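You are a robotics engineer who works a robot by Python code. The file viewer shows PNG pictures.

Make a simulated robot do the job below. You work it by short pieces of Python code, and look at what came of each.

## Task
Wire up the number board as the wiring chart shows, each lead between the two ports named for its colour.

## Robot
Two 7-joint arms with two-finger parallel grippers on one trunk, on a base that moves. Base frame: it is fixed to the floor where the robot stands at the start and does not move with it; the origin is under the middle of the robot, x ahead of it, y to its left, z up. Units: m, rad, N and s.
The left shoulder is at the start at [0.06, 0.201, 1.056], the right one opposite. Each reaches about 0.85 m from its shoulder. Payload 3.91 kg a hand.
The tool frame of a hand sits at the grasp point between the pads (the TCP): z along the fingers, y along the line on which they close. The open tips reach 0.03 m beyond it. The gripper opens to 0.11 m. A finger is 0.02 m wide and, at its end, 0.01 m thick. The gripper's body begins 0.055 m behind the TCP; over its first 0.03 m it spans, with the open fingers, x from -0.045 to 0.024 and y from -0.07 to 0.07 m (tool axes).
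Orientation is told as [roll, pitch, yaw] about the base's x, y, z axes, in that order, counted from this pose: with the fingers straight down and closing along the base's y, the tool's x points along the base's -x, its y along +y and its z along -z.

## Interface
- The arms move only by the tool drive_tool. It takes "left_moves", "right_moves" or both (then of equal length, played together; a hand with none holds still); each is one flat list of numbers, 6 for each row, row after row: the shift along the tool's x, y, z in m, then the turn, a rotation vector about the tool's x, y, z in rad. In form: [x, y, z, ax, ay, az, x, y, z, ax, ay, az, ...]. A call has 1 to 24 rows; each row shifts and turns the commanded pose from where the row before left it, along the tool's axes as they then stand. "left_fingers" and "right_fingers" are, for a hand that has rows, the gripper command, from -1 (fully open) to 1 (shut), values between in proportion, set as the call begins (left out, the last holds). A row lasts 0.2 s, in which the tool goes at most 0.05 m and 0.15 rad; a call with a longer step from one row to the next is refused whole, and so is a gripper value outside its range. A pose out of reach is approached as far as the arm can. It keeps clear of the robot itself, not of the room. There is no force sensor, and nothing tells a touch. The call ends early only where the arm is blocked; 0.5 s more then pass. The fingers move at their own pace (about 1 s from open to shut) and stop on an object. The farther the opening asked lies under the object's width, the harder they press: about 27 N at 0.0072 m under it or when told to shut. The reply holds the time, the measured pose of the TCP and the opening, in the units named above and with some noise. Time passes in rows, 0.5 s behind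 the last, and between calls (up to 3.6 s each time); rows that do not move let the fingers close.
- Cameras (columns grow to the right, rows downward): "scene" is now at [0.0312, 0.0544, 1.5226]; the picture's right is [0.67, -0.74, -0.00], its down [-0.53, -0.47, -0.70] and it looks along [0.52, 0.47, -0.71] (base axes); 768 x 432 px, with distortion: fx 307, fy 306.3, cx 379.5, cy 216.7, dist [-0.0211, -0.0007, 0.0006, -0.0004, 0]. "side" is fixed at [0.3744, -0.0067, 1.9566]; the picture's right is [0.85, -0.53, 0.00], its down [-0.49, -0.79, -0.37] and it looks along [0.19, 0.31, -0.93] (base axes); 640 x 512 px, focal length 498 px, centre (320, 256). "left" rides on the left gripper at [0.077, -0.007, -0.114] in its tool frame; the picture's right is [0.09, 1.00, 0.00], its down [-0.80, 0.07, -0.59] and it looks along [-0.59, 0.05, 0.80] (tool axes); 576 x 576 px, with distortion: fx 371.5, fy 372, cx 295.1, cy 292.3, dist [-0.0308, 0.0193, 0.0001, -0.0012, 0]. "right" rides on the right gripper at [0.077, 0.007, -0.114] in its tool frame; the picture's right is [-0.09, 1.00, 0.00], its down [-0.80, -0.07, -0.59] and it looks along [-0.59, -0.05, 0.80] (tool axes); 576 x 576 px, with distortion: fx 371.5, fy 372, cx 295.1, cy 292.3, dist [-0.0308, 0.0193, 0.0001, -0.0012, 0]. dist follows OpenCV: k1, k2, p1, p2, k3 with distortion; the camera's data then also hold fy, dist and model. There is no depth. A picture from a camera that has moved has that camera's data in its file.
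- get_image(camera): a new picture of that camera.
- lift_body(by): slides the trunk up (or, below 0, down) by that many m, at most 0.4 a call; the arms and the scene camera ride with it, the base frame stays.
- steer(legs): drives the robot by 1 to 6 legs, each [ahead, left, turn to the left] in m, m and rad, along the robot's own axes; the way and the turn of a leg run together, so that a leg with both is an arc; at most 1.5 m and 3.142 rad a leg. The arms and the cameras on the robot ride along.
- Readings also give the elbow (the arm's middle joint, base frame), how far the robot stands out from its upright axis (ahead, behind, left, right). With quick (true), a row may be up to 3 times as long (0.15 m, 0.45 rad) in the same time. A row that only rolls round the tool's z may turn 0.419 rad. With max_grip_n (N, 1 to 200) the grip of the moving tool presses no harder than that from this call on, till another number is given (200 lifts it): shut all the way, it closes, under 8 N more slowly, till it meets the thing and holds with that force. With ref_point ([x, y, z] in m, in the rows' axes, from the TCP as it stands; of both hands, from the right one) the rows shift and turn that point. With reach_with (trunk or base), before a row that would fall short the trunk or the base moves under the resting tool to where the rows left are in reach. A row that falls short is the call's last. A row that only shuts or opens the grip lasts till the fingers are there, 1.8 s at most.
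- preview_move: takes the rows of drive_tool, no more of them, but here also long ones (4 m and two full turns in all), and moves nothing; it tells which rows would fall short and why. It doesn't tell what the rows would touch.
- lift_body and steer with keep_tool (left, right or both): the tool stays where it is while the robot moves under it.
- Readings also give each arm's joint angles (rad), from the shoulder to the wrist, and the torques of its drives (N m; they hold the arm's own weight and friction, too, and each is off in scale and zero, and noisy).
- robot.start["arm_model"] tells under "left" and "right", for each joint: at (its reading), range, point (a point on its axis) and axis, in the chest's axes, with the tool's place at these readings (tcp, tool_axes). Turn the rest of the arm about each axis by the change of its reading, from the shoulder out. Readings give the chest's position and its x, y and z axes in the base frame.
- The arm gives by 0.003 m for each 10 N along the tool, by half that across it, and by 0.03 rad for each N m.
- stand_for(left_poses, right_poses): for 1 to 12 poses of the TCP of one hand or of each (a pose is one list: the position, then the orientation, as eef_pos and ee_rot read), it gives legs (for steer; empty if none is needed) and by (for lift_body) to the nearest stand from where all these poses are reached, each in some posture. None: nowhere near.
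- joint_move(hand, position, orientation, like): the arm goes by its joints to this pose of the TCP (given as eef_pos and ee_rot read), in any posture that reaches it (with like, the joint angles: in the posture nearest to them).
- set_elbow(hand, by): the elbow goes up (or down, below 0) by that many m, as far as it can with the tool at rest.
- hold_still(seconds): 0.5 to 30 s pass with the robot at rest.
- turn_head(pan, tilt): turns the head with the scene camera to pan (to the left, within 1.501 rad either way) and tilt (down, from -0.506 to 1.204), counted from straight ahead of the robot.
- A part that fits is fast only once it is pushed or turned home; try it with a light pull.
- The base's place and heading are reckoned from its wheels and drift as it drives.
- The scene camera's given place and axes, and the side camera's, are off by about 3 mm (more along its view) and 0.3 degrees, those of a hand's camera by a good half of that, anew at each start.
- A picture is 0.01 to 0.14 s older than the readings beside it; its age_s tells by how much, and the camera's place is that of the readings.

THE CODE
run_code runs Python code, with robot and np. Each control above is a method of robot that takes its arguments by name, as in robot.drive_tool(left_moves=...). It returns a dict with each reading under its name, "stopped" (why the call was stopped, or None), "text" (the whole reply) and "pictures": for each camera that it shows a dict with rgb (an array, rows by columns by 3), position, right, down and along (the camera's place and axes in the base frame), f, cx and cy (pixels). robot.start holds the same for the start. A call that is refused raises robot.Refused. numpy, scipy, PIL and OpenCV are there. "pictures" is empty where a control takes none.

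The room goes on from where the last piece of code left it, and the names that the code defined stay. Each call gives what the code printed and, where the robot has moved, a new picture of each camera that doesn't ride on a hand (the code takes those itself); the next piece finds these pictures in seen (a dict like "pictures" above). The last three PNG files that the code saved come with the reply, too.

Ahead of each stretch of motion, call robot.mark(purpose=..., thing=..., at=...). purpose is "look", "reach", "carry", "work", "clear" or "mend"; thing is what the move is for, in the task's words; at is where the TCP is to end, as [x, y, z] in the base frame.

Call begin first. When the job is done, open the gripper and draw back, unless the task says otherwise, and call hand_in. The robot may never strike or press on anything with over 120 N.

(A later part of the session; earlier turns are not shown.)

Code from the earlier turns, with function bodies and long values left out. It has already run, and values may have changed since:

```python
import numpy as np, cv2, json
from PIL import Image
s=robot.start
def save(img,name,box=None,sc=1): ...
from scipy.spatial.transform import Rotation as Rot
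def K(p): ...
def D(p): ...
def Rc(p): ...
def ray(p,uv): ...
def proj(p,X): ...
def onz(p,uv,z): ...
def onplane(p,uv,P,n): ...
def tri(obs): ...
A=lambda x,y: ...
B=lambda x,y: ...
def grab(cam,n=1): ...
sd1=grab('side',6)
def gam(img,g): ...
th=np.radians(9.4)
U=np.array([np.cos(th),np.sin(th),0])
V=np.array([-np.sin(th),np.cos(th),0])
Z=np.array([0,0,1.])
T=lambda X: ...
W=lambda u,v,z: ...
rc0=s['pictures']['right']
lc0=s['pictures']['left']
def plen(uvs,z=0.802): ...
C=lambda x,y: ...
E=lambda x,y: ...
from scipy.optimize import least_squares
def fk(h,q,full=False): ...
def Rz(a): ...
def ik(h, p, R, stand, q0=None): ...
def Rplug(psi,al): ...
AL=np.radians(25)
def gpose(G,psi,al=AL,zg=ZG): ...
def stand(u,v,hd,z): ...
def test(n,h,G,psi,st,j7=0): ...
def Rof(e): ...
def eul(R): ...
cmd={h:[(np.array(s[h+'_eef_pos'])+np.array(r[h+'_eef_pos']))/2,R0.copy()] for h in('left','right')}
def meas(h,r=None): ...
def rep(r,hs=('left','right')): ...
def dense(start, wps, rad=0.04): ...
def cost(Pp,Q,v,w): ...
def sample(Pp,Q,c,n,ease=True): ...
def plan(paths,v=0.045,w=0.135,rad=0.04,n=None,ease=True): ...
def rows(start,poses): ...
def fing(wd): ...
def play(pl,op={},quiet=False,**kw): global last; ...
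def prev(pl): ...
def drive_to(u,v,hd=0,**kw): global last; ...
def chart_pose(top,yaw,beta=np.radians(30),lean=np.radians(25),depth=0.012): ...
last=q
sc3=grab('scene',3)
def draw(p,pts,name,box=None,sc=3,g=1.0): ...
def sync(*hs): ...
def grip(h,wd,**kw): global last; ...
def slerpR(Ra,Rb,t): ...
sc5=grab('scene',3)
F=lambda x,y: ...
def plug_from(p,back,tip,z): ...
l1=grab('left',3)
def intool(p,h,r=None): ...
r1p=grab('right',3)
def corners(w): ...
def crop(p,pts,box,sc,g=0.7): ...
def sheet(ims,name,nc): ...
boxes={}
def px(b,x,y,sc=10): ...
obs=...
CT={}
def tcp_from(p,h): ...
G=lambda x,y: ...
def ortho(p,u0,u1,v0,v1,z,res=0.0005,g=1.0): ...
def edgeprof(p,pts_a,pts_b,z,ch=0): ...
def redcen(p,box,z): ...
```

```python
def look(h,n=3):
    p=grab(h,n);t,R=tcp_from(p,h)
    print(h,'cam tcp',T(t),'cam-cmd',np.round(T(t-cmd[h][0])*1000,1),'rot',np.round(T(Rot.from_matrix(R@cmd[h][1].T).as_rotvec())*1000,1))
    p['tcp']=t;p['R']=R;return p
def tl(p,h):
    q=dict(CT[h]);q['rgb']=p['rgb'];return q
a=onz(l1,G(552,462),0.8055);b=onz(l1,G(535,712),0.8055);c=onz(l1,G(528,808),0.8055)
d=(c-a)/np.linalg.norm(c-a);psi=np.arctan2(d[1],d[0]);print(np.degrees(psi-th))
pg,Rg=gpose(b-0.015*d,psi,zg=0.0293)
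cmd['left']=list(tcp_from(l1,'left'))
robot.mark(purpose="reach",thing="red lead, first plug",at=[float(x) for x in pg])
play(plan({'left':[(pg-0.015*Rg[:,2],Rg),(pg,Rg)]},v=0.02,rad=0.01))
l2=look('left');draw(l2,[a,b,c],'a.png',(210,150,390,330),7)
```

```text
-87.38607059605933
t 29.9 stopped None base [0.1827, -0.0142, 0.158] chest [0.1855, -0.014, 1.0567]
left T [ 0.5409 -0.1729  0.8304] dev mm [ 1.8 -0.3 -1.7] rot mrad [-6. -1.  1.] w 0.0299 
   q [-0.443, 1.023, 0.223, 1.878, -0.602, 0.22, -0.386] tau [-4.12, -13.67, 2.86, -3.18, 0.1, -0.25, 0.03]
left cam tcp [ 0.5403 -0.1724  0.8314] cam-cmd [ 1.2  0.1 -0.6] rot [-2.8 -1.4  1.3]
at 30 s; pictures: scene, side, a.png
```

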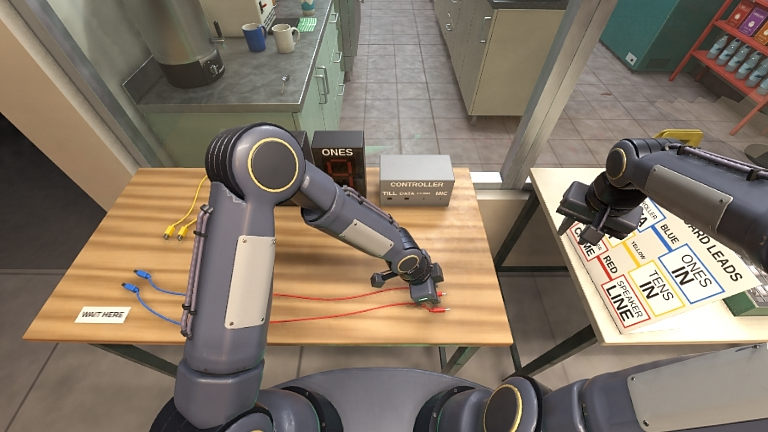

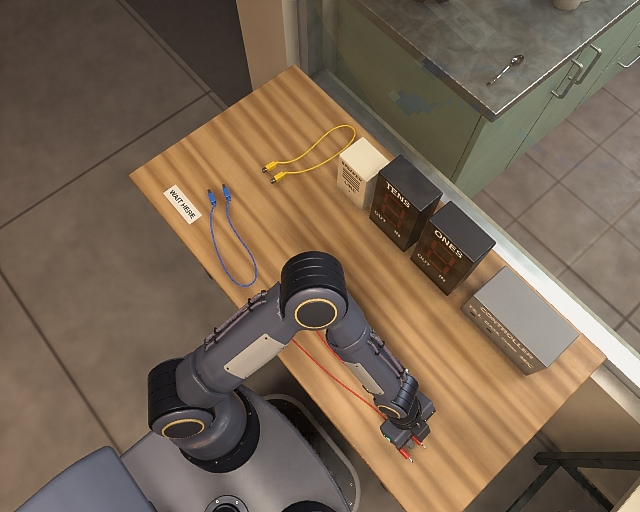

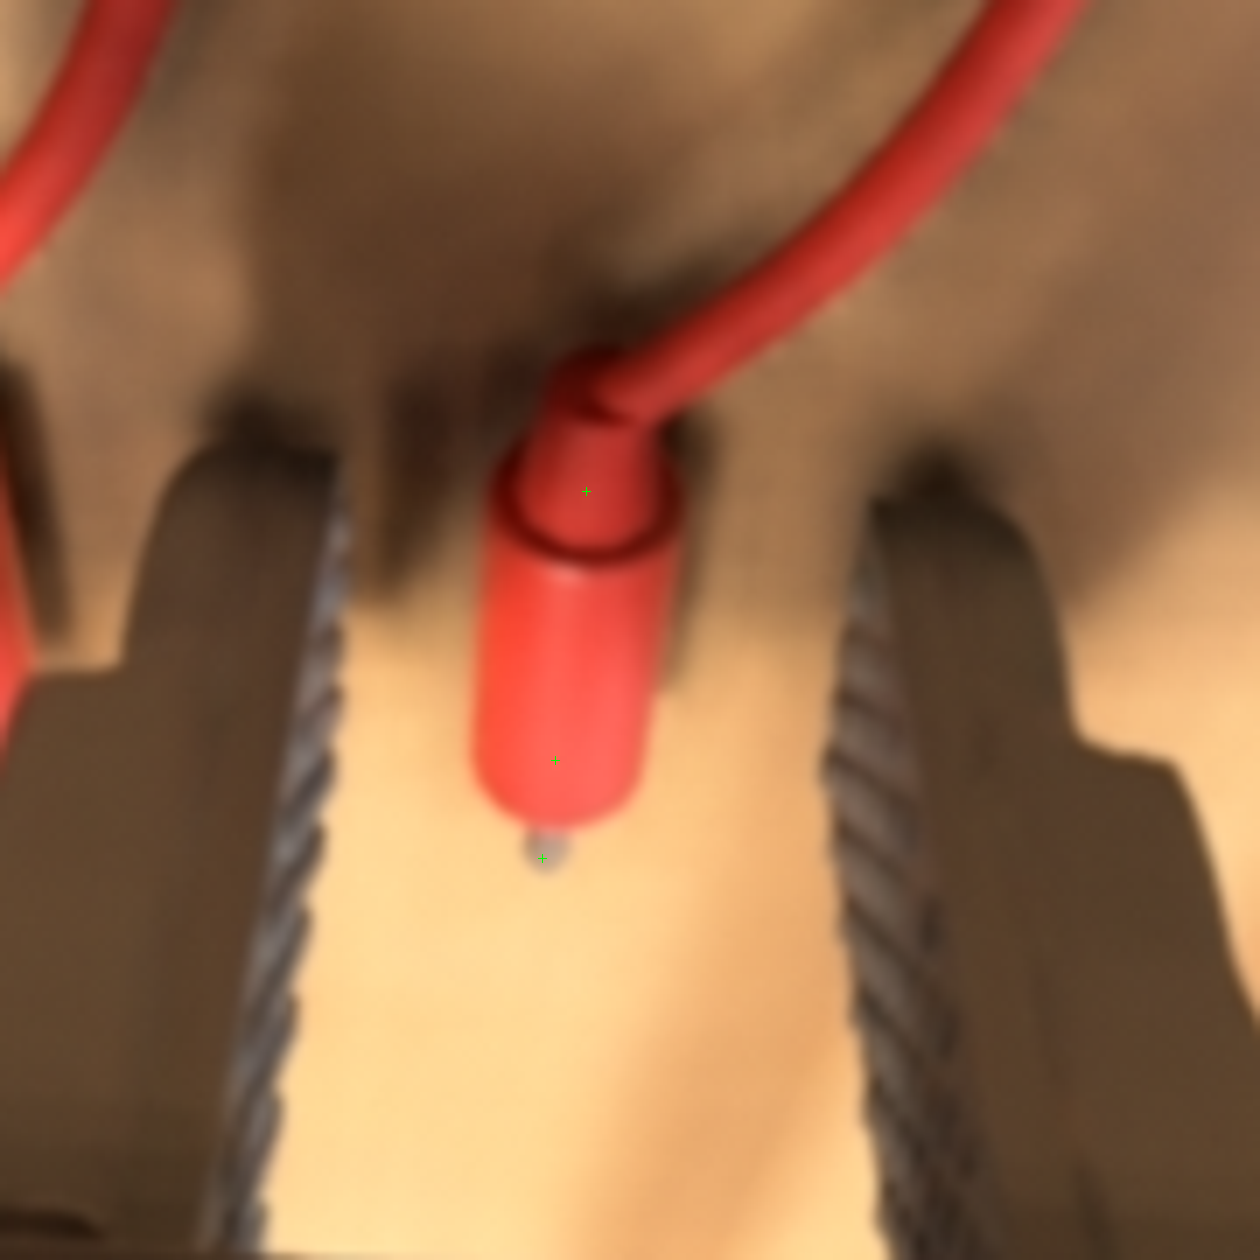

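```python
grip('left',0.0)
l3=look('left')
H=lambda x,y:px((210,150),x,y,7)
draw(l3,[a,b,c],'a.png',(210,150,390,330),7)
def tolocal(p,X): return p['R'].T@(X-p['tcp'])
print([tolocal(l3,x) for x in(a,b,c)])
```

```text
t 30.6 stopped None base [0.1827, -0.0142, 0.158] chest [0.1854, -0.0139, 1.0567]
left T [ 0.5401 -0.173   0.8306] dev mm [ 1.  -0.5 -1.5] rot mrad [-6. -1.  1.] w 0.0107 
   q [-0.443, 1.023, 0.223, 1.88, -0.602, 0.222, -0.384] tau [-3.49, -13.14, 2.75, -4.1, 0.16, -0.28, 0.0]
left cam tcp [ 0.5401 -0.1726  0.8304] cam-cmd [ 1.  -0.1 -1.7] rot [-1.7 -0.5  0.4]
[array([ 0.0115, -0.001 ,  0.0221]), array([-0.0141, -0.001 ,  0.0341]), array([-0.0257, -0.001 ,  0.0395])]
at 31 s; pictures: scene, side, a.png
```

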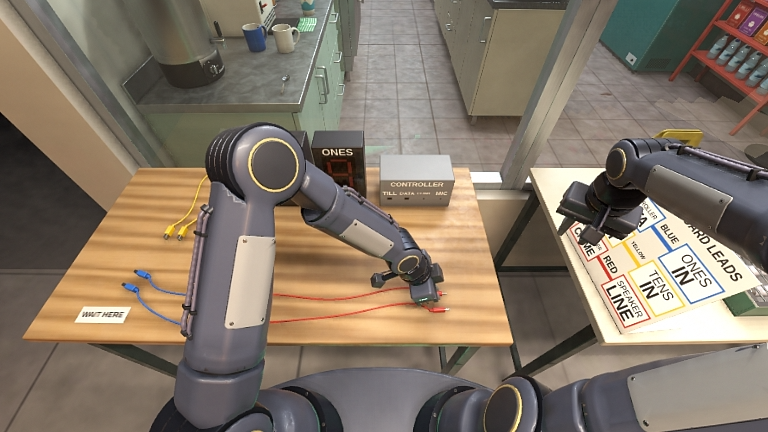

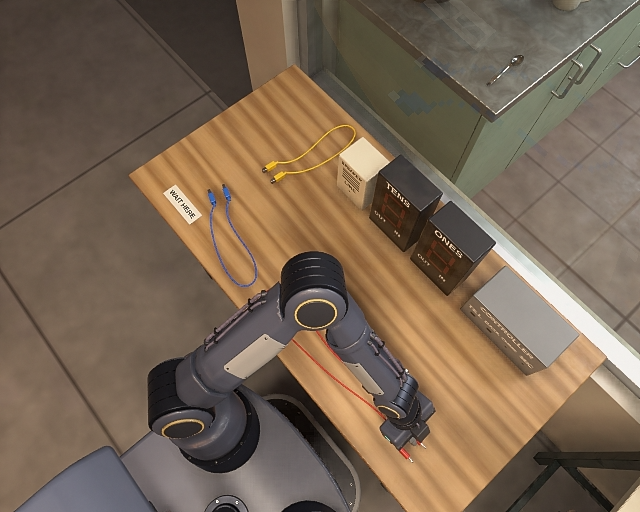

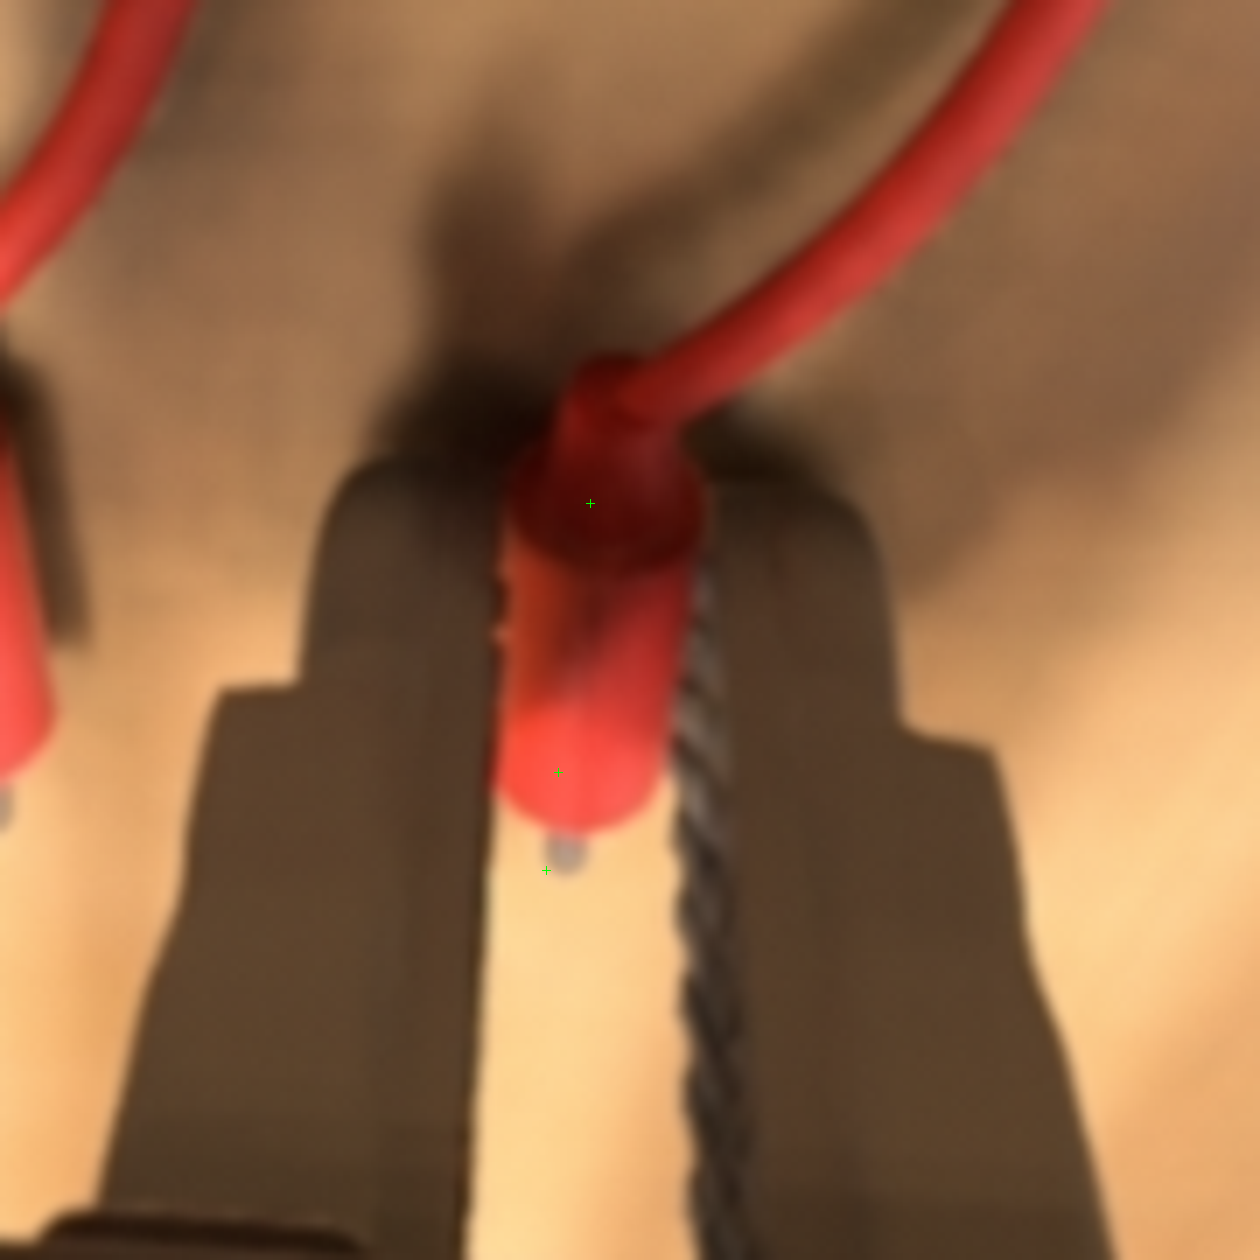

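```python
def darkc(p,uv,r=2.5):
    g=p['rgb'].astype(float).sum(2);x0,y0=int(round(uv[0])),int(round(uv[1]));R_=int(np.ceil(r))+1
    ys,xs=np.mgrid[y0-R_:y0+R_+1,x0-R_:x0+R_+1];w=g[ys,xs];m=np.hypot(xs-uv[0],ys-uv[1])<=r
    w=np.clip(np.median(w[m])-w,0,None)*m;w=w**2;return (xs*w).sum()/w.sum(),(ys*w).sum()/w.sum()
uv=proj(sc5,W(0.8295,0.348,0.838))[0];uv2=darkc(sc5,uv,3);print(uv,uv2,T(onplane(sc5,uv2,W(0.8295,0,0),U)))
def tip_pose(tipW,loc,psi=None,al=AL):
    R=Rplug(th if psi is None else psi,al);return tipW-R@loc,R
DL=np.array([-np.cos(AL),0,np.sin(AL)])
locL=np.array([0,0,0.0283])+0.030*DL
LINE=W(0.8295,0.348,0.838)
p_,R_=cmd['left']
wl=[(p_+0.05*Z+0.01*V,R_),(W(0.63,0.02,0.93),Rplug(th-0.8,AL)),(W(0.70,0.29,0.89),Rplug(th-0.1,AL)),tip_pose(LINE-0.05*U,locL)]
pl=plan({'left':wl},v=0.04,rad=0.04);o=prev(pl)
robot.mark(purpose="carry",thing="red lead's plug to SPEAKER LINE",at=[float(x) for x in tip_pose(LINE+0.014*U,locL)[0]])
if 'every row' in o['text']:
    play(pl);l4=look('left');draw(l4,[LINE],'a.png',None,2);draw(l4,[LINE],'b.png',(210,150,390,330),7)
```

```text
[245.736 198.816] (np.float64(245.4262359036879), np.float64(198.11557451996342)) [0.8295 0.3479 0.8411]
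17 rows: every row is in reach
t 35.1 stopped None base [0.1827, -0.0142, 0.158] chest [0.1854, -0.0134, 1.0567]
left T [0.7409 0.3469 0.8601] dev mm [ 3.4 -1.1 -3.5] rot mrad [-7.  0. -2.] w 0.0107 
   q [0.394, 0.693, -0.035, 1.595, -0.271, 0.326, -0.26] tau [-4.85, -16.48, 1.64, -5.23, 0.1, -0.41, 0.06]
left cam tcp [0.7413 0.3461 0.8578] cam-cmd [ 3.8 -1.9 -5.9] rot [-8.4  4.  -0.3]
at 35 s; pictures: scene, side, a.png, b.png
```

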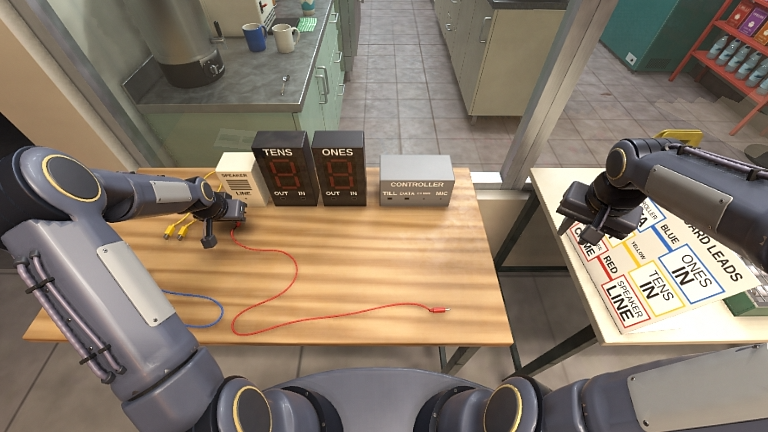

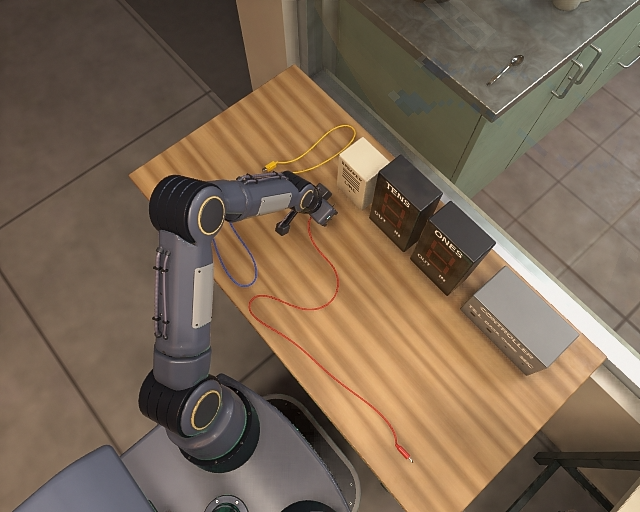

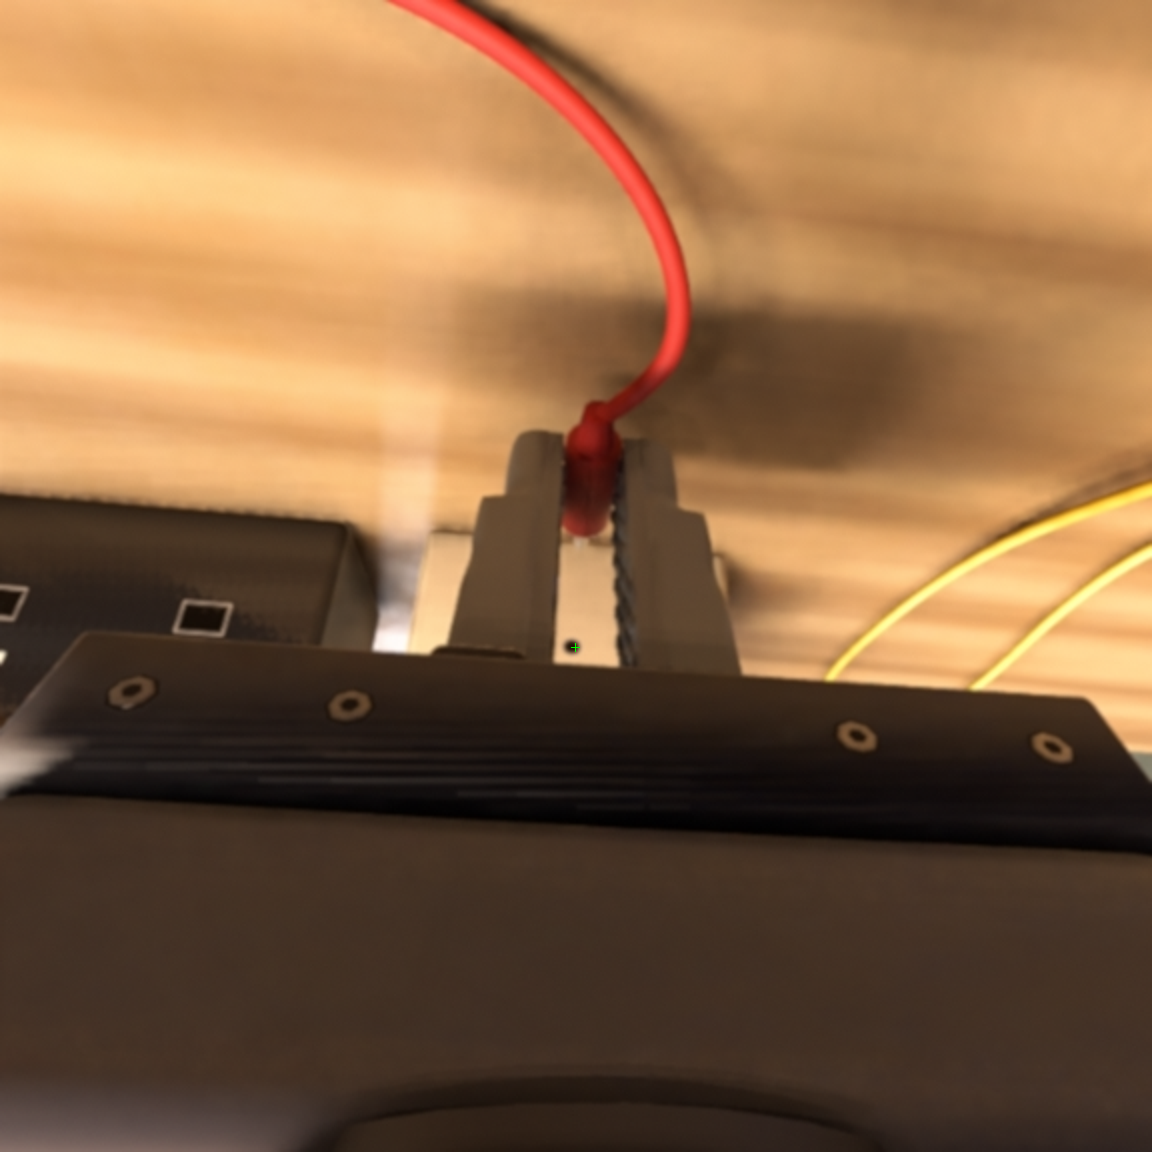

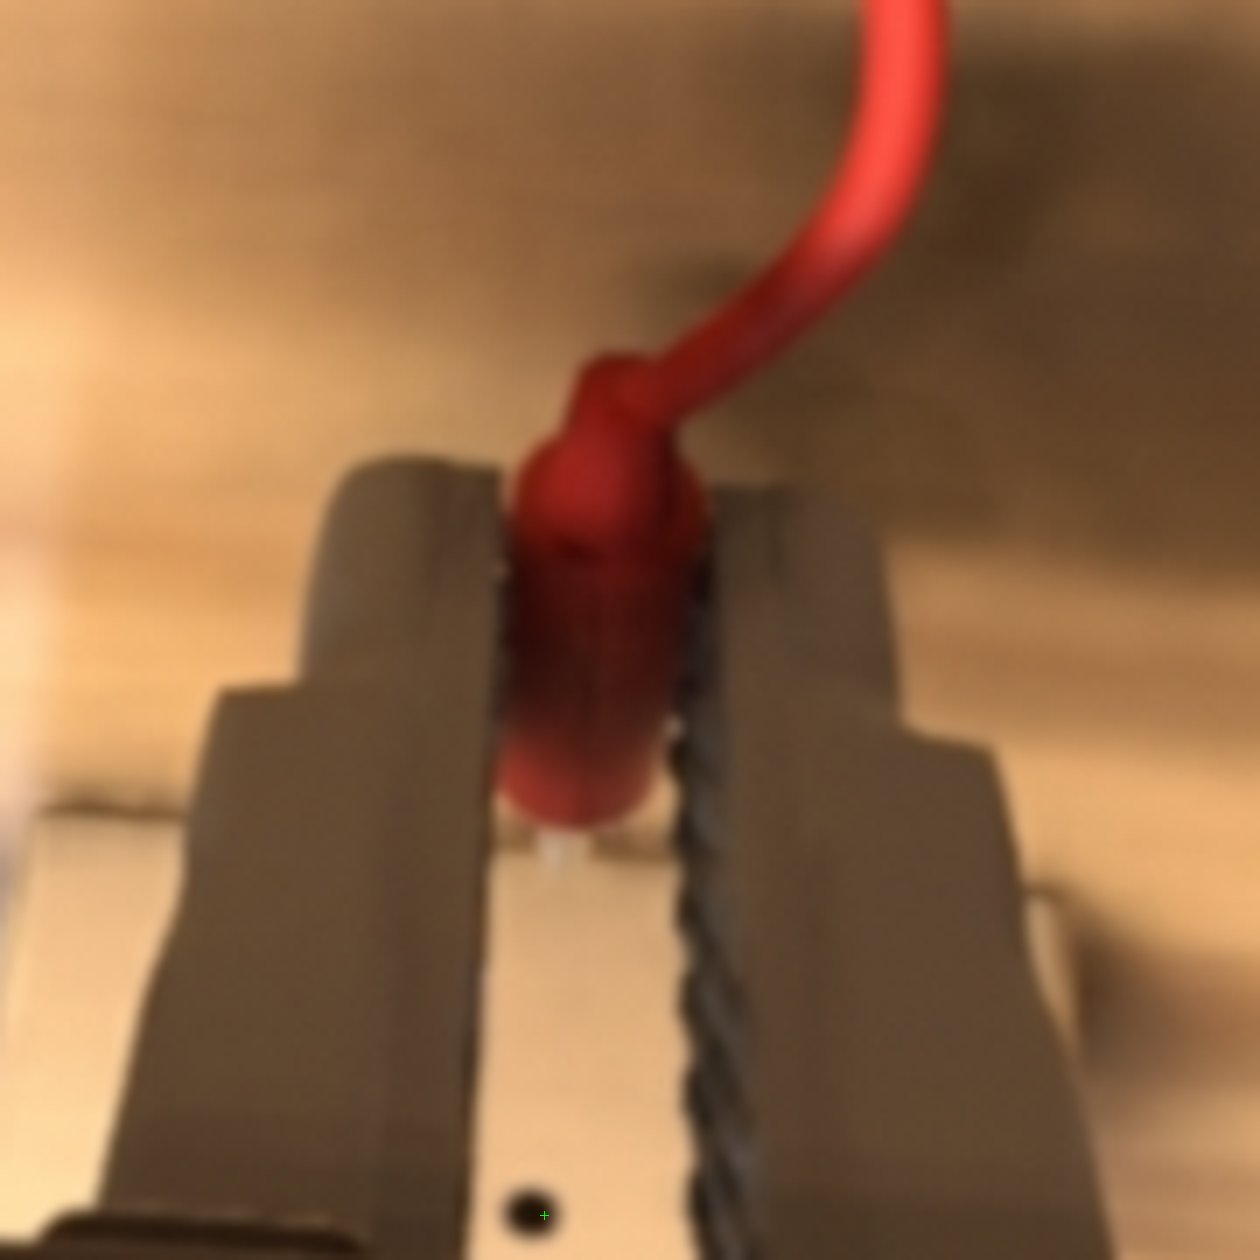

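```python
def face(p,v0,v1,z0,z1,u=0.8295,res=0.0003,g=1.0):
    zs=np.arange(z1,z0,-res);vs=np.arange(v1,v0,-res);VV,ZZ=np.meshgrid(vs,zs)
    X=u*U+VV[...,None]*V+ZZ[...,None]*Z;uv=proj(p,X.reshape(-1,3)).reshape(*VV.shape,2).astype(np.float32)
    return gam(cv2.remap(p['rgb'],uv[...,0],uv[...,1],cv2.INTER_CUBIC),g)
def ticks(im,v1,z1,res,step=0.01):
    im=im.copy()
    for v in np.arange(np.floor(v1/step)*step,v1-im.shape[1]*res,-step):
        x=int(round((v1-v)/res));cv2.line(im,(x,im.shape[0]-8),(x,im.shape[0]),(0,255,0),1)
        if round(v/step)%2==0: cv2.putText(im,'%d'%round(v*100),(x-8,im.shape[0]-11),0,0.4,(0,255,0),1)
    for z in np.arange(np.floor(z1/step)*step,z1-im.shape[0]*res,-step):
        y=int(round((z1-z)/res));cv2.line(im,(0,y),(8,y),(0,255,0),1);cv2.putText(im,'%d'%round(z*100),(10,y+4),0,0.4,(0,255,0),1)
    return Image.fromarray(im)
sheet([ticks(face(p,0.13,0.43,0.785,0.875,res=0.0002,g=0.6),0.43,0.875,0.0002) for p in(l4,sc5,sd1)],'a.png',1)
hole4=darkc(l4,px((210,150),531,1213,7),6);print(hole4,T(onplane(l4,hole4,W(0.8295,0,0),U)))
for q in[(10,495),(180,509),(345,521),(432,532),(590,542),(724,556)]: print(q,T(onz(l4,E(*q),0.8)))
```

```text
(np.float64(285.43245203264917), np.float64(322.90268529364226)) [0.8295 0.3468 0.8379]
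(10, 495) [0.8294 0.1643 0.8   ]
(180, 509) [0.8296 0.2178 0.8   ]
(345, 521) [0.8288 0.2709 0.8   ]
(432, 532) [0.8312 0.2987 0.8   ]
(590, 542) [0.8295 0.3506 0.8   ]
(724, 556) [0.8314 0.3957 0.8   ]
at 35 s; pictures: a.png
```

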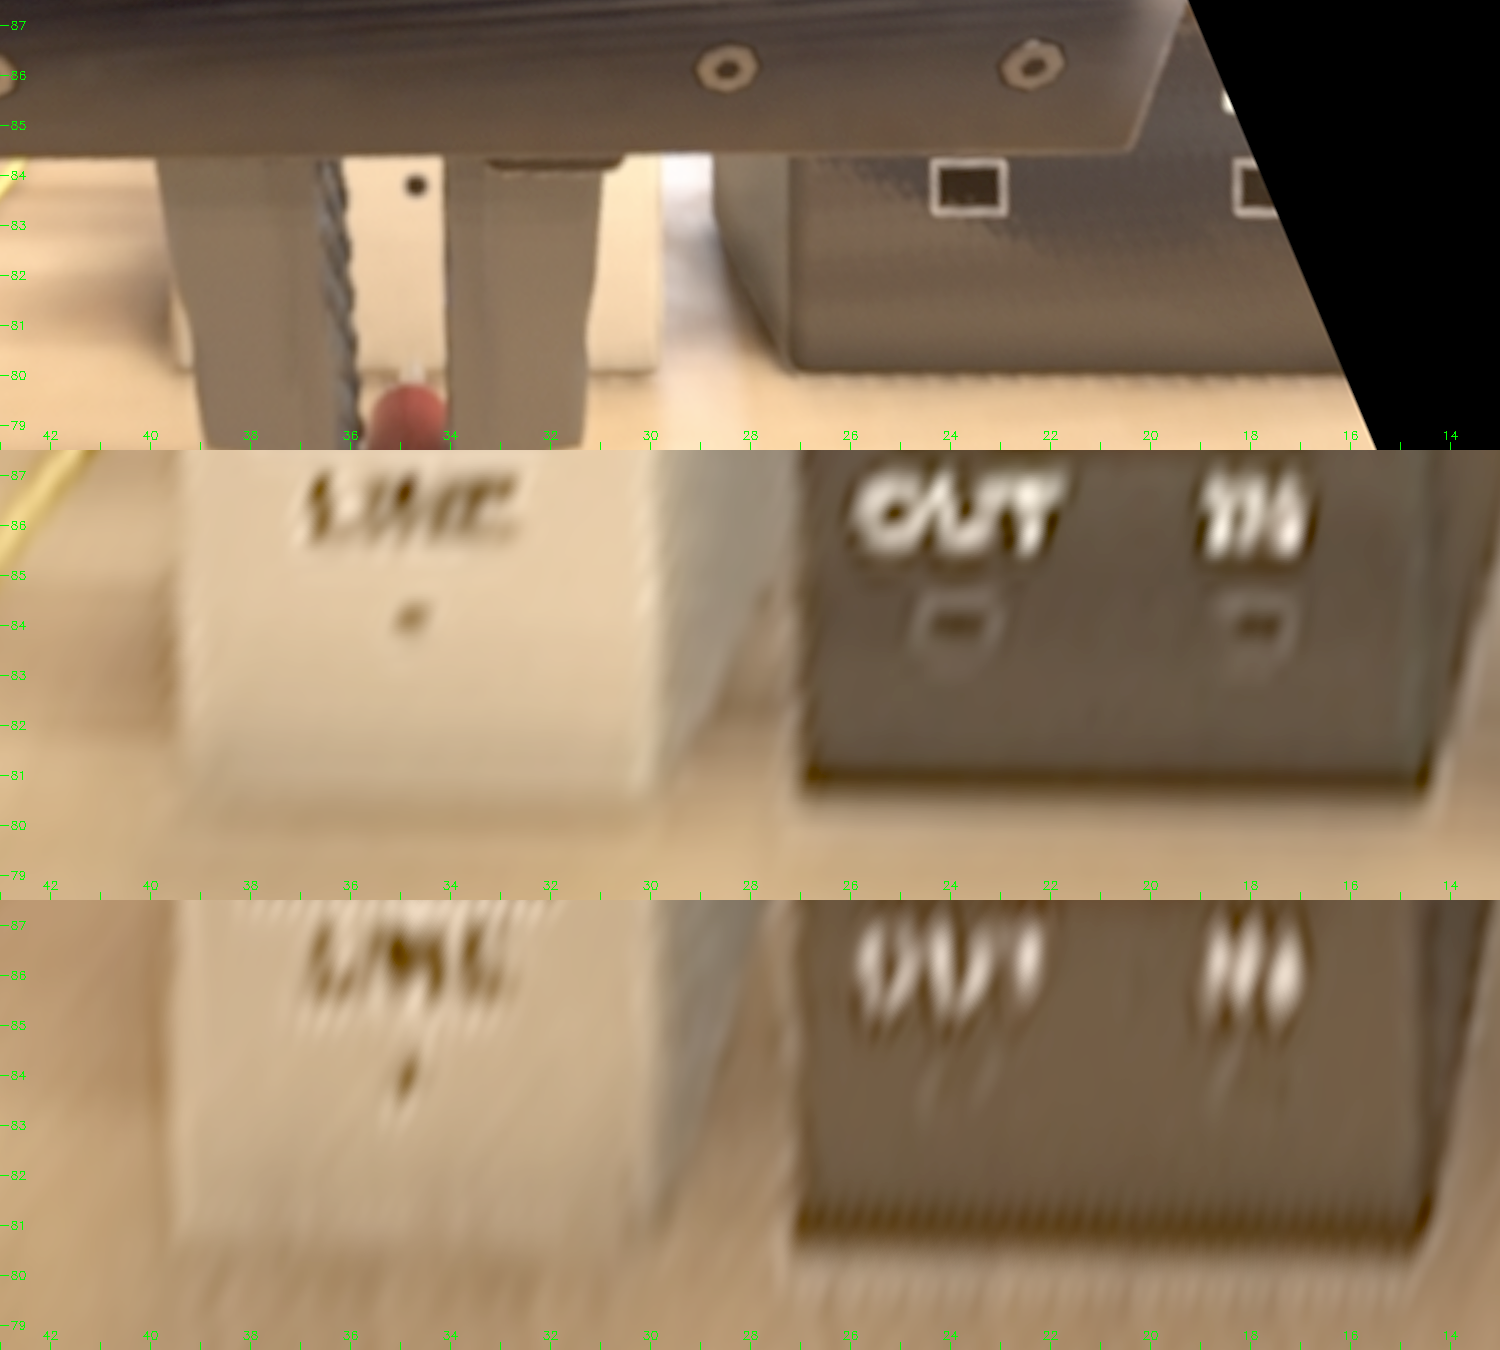

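```python
LINE=W(0.8285,0.3468,0.8383)
def tiploc(p,h,uv,zg):
    # point of the plug's axis (tool plane through zg) seen at pixel uv
    n=np.array([np.sin(AL),0,np.cos(AL)]);return onplane(CT[h],uv,np.array([0,0,zg]),n)
e=tiploc(l3,'left',H(566,854),0.0281);print('pin end centre',e,(e-[0,0,0.0281])@DL)
e2=tiploc(l3,'left',H(580,765),0.0281);print('front',e2,(e2-[0,0,0.0281])@DL)
locL=np.array([0,e[1],0.0281])+0.0295*DL
cmd['left']=[l4['tcp'],l4['R']]
play(plan({'left':[tip_pose(LINE-0.006*U,locL)]},v=0.015))
l5=look('left')
def show(p,h,pts,loc,name,box=(250,215,330,305),sc=13,g=0.8):
    draw(p,list(pts)+[p['tcp']+p['R']@loc],name,box,sc,g)
show(l5,'left',[LINE],locL,'a.png');print('tip',T(l5['tcp']+l5['R']@locL))
sheet([ticks(face(p,0.17,0.43,0.785,0.875,u=0.8285,res=0.0002,g=0.6),0.43,0.875,0.0002) for p in(l4,l5)],'b.png',1)
```

```text
pin end centre [-0.024   0.0003  0.0393] 0.026499642723532325
front [-0.0136  0.0004  0.0345] 0.01502760374163578
t 36.3 stopped None base [0.1827, -0.0142, 0.158] chest [0.1855, -0.0134, 1.0567]
left T [0.7793 0.3474 0.8669] dev mm [-1.8  0.8  3.1] rot mrad [-0. -4. -1.] w 0.0107 
   q [0.353, 0.759, -0.042, 1.445, -0.265, 0.41, -0.237] tau [-5.26, -17.35, 1.59, -5.65, 0.12, -0.44, 0.07]
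left cam tcp [0.7809 0.3451 0.8678] cam-cmd [-0.2 -1.4  4. ] rot [ 2.6 -2.5 -0.8]
tip [0.8224 0.3454 0.8424]
at 36 s; pictures: scene, side, a.png, b.png
```

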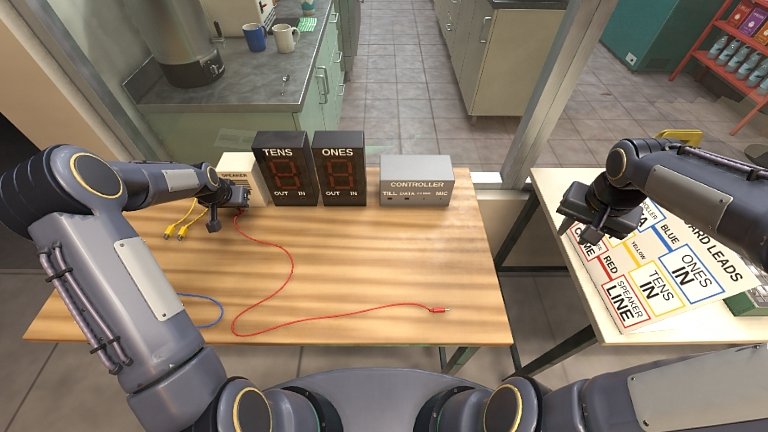

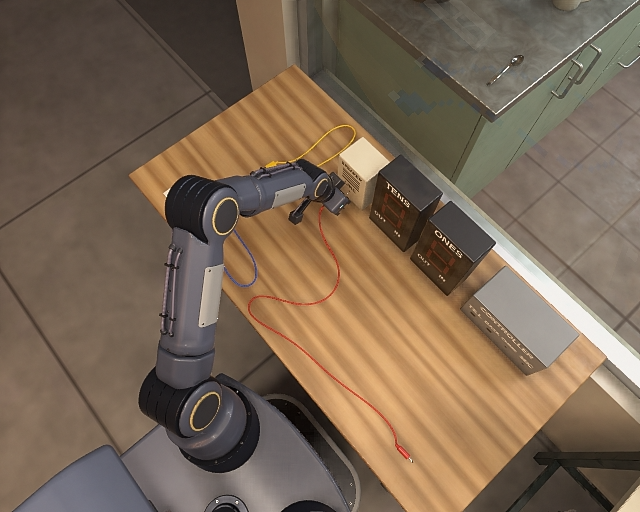

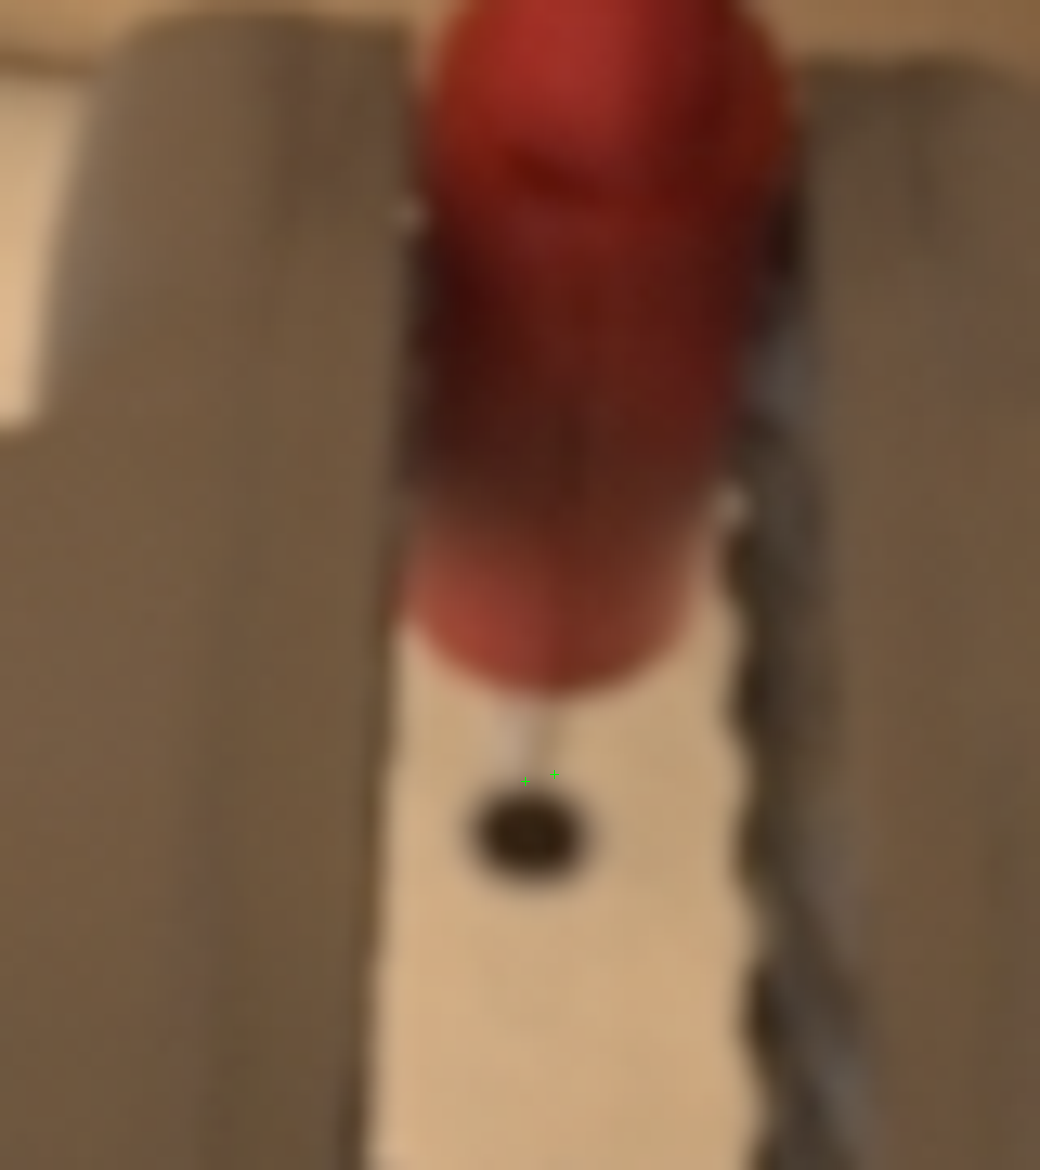

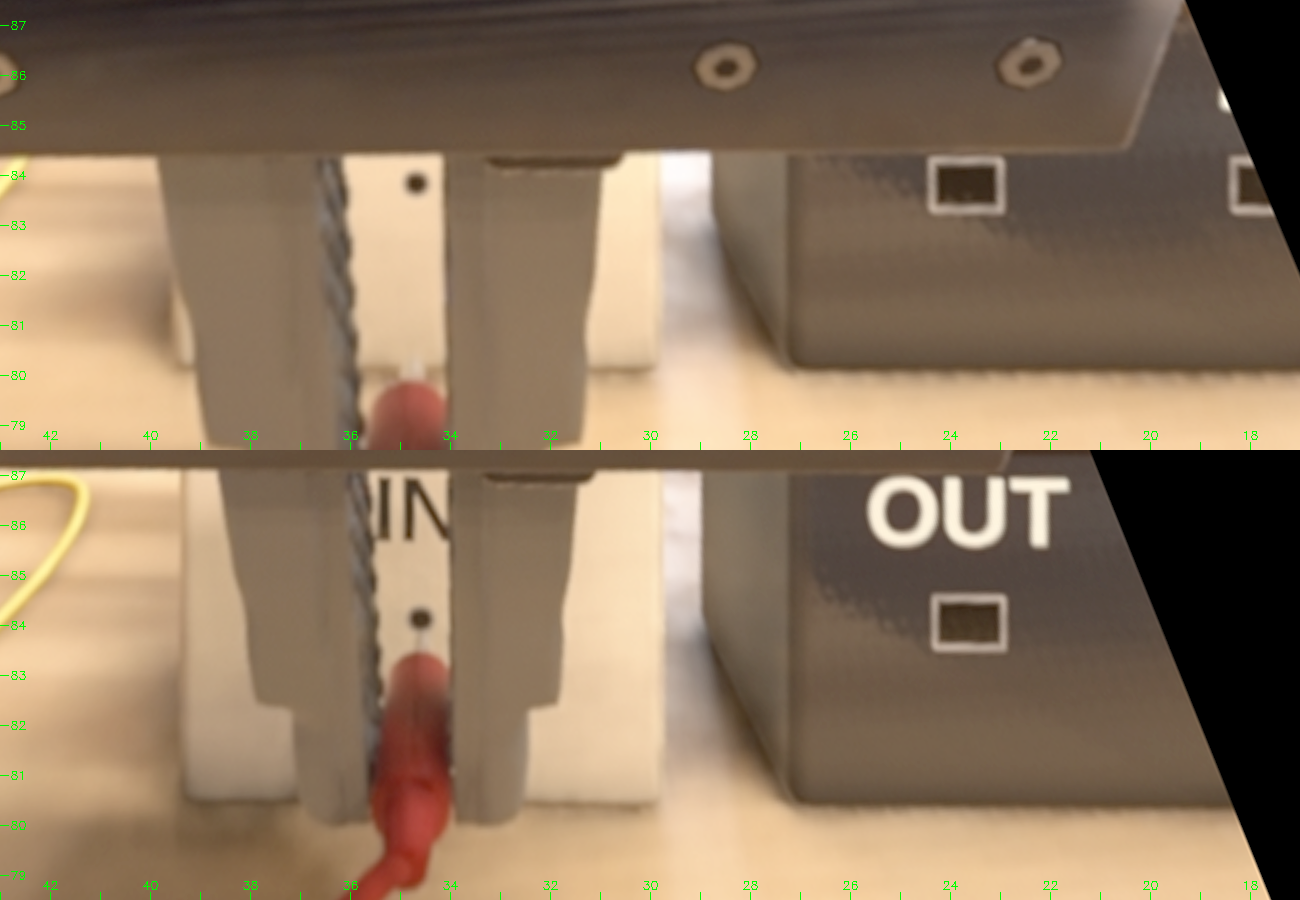

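```python
sheet([Image.fromarray(ortho(p,0.485,0.565,-0.225,-0.13,0.8055,0.00015)) for p in(l1,l2,l3)],'a.png',3)
def register(pa,pb,box,z,res=0.0002):
    f=lambda p:(lambda im:np.clip((0.68-im[...,1]/(im[...,0]+1))/0.2,0,1).astype(np.float32))(ortho(p,*box,z,res).astype(float))
    a_,b_=f(pa),f(pb);(dx,dy),_=cv2.phaseCorrelate(a_,b_)
    M=np.eye(2,3,dtype=np.float32);cc,M=cv2.findTransformECC(a_,b_,M,cv2.MOTION_TRANSLATION,(3,100,1e-6),None,5)
    return np.array([-M[1,2]*res,-M[0,2]*res])*1000,cc
for p in(l2,l3):
    print(register(l1,p,(0.525,0.56,-0.158,-0.135),0.803),register(l1,p,(0.485,0.52,-0.158,-0.135),0.803),register(l1,p,(0.488,0.51,-0.178,-0.155),0.8055),register(l1,p,(0.528,0.55,-0.178,-0.155),0.8055),T(p['position']))
```

```text
(array([0.8441, 0.8488], dtype=float32), 0.9713088428884904) (array([ 0.006 , -0.0559], dtype=float32), 0.9963008854658225) (array([0.9496, 1.7626], dtype=float32), 0.9677941595551369) (array([0.0454, 1.4315], dtype=float32), 0.8726029039527017) [ 0.5285 -0.0534  0.9029]
(array([1.0764, 0.628 ], dtype=float32), 0.9678538027758762) (array([0.7684, 0.5916], dtype=float32), 0.9981518987400606) (array([1.5867, 2.3277], dtype=float32), 0.9753427517061924) (array([0.7787, 1.3153], dtype=float32), 0.7622499261087052) [ 0.5284 -0.0537  0.902 ]
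at 36 s; pictures: a.png
```

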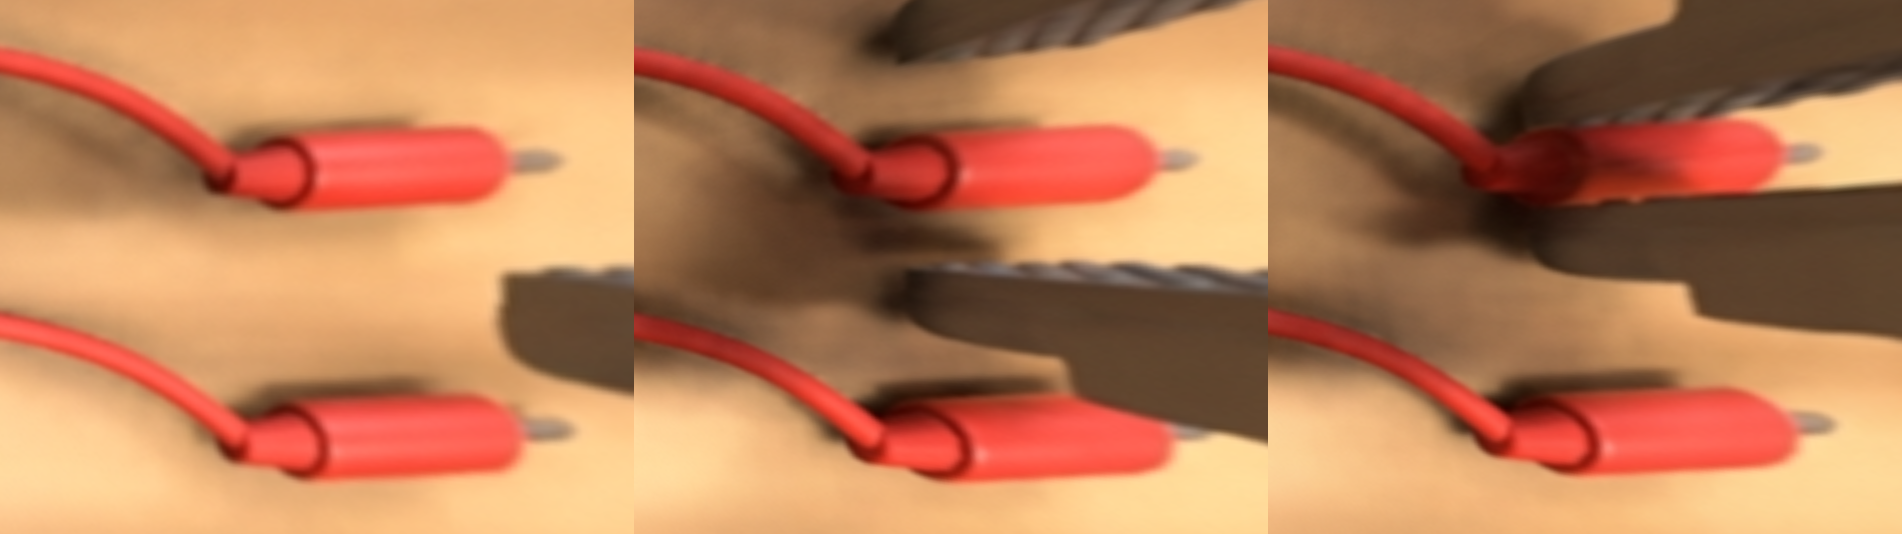

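```python
def nudge(h,steps,rot=None,quiet=False,**kw):
    # steps: successive shifts in table axes, mm
    p,R=cmd[h];ps=[]
    for i,st in enumerate(steps):
        p=p+W(*(np.array(st)/1000.))
        ps.append((p,R))
    t0=np.array(last[h+'_joint torques']);r=play({h:ps},quiet=quiet,**kw)
    print('dtau',np.array(r[h+'_joint torques'])-t0,'F~',force(h,np.array(r[h+'_joint torques'])-t0));return r
def jac(h,q):
    p0,R0_=fk(h,q);J=np.zeros((6,7))
    for i in range(7):
        d=np.array(q,float);d[i]+=1e-5;p,R=fk(h,d);J[:3,i]=(p-p0)/1e-5;J[3:,i]=Rot.from_matrix(R@R0_.T).as_rotvec()/1e-5
    return J,R0_
def force(h,dt):
    J,R=jac(h,last[h+'_joint angles']);r_=R@np.array([-0.02,0,0.037]);Jv=J[:3]+np.cross(J[3:].T,r_).T
    w=1/np.array([.5,.5,.4,.4,.15,.15,.1]);f=np.linalg.lstsq(Jv.T*w[:,None],dt*w,rcond=None)[0]
    return np.round(T(Rz(last['robot x, y, heading'][2])@f),1)
robot.mark(purpose="work",thing="red lead's plug into SPEAKER LINE",at=[float(x) for x in cmd['left'][0]+0.021*U])
tauF=np.array(last['left_joint torques'])
nudge('left',[(3,0.4,-0.8),(2.5,0,0),(2.5,0,0),(2,0,0)])
l6=look('left');locL=np.array([0,0.0003,0.0286])+0.029*DL
show(l6,'left',[],locL,'a.png')
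sheet([ticks(face(p,0.17,0.43,0.785,0.875,u=0.8285,res=0.0002,g=0.6),0.43,0.875,0.0002) for p in(l5,l6)],'b.png',1)
```

```text
t 37.4 stopped None base [0.1827, -0.0142, 0.158] chest [0.1855, -0.0134, 1.0563]
left T [0.7896 0.3482 0.8645] dev mm [-1.5  1.3  1.5] rot mrad [-0. -1. -4.] w 0.0107 
   q [0.363, 0.784, -0.019, 1.396, -0.288, 0.438, -0.223] tau [-5.1, -17.72, 2.07, -6.66, 0.2, -0.48, 0.01]
dtau [ 0.16 -0.37  0.48 -1.01  0.08 -0.04 -0.06] F~ [0.3 0.1 0.9]
left cam tcp [0.7908 0.348  0.8653] cam-cmd [-0.3  1.1  2.4] rot [ 1.2 -1.2 -1.1]
at 37 s; pictures: scene, side, a.png, b.png
```

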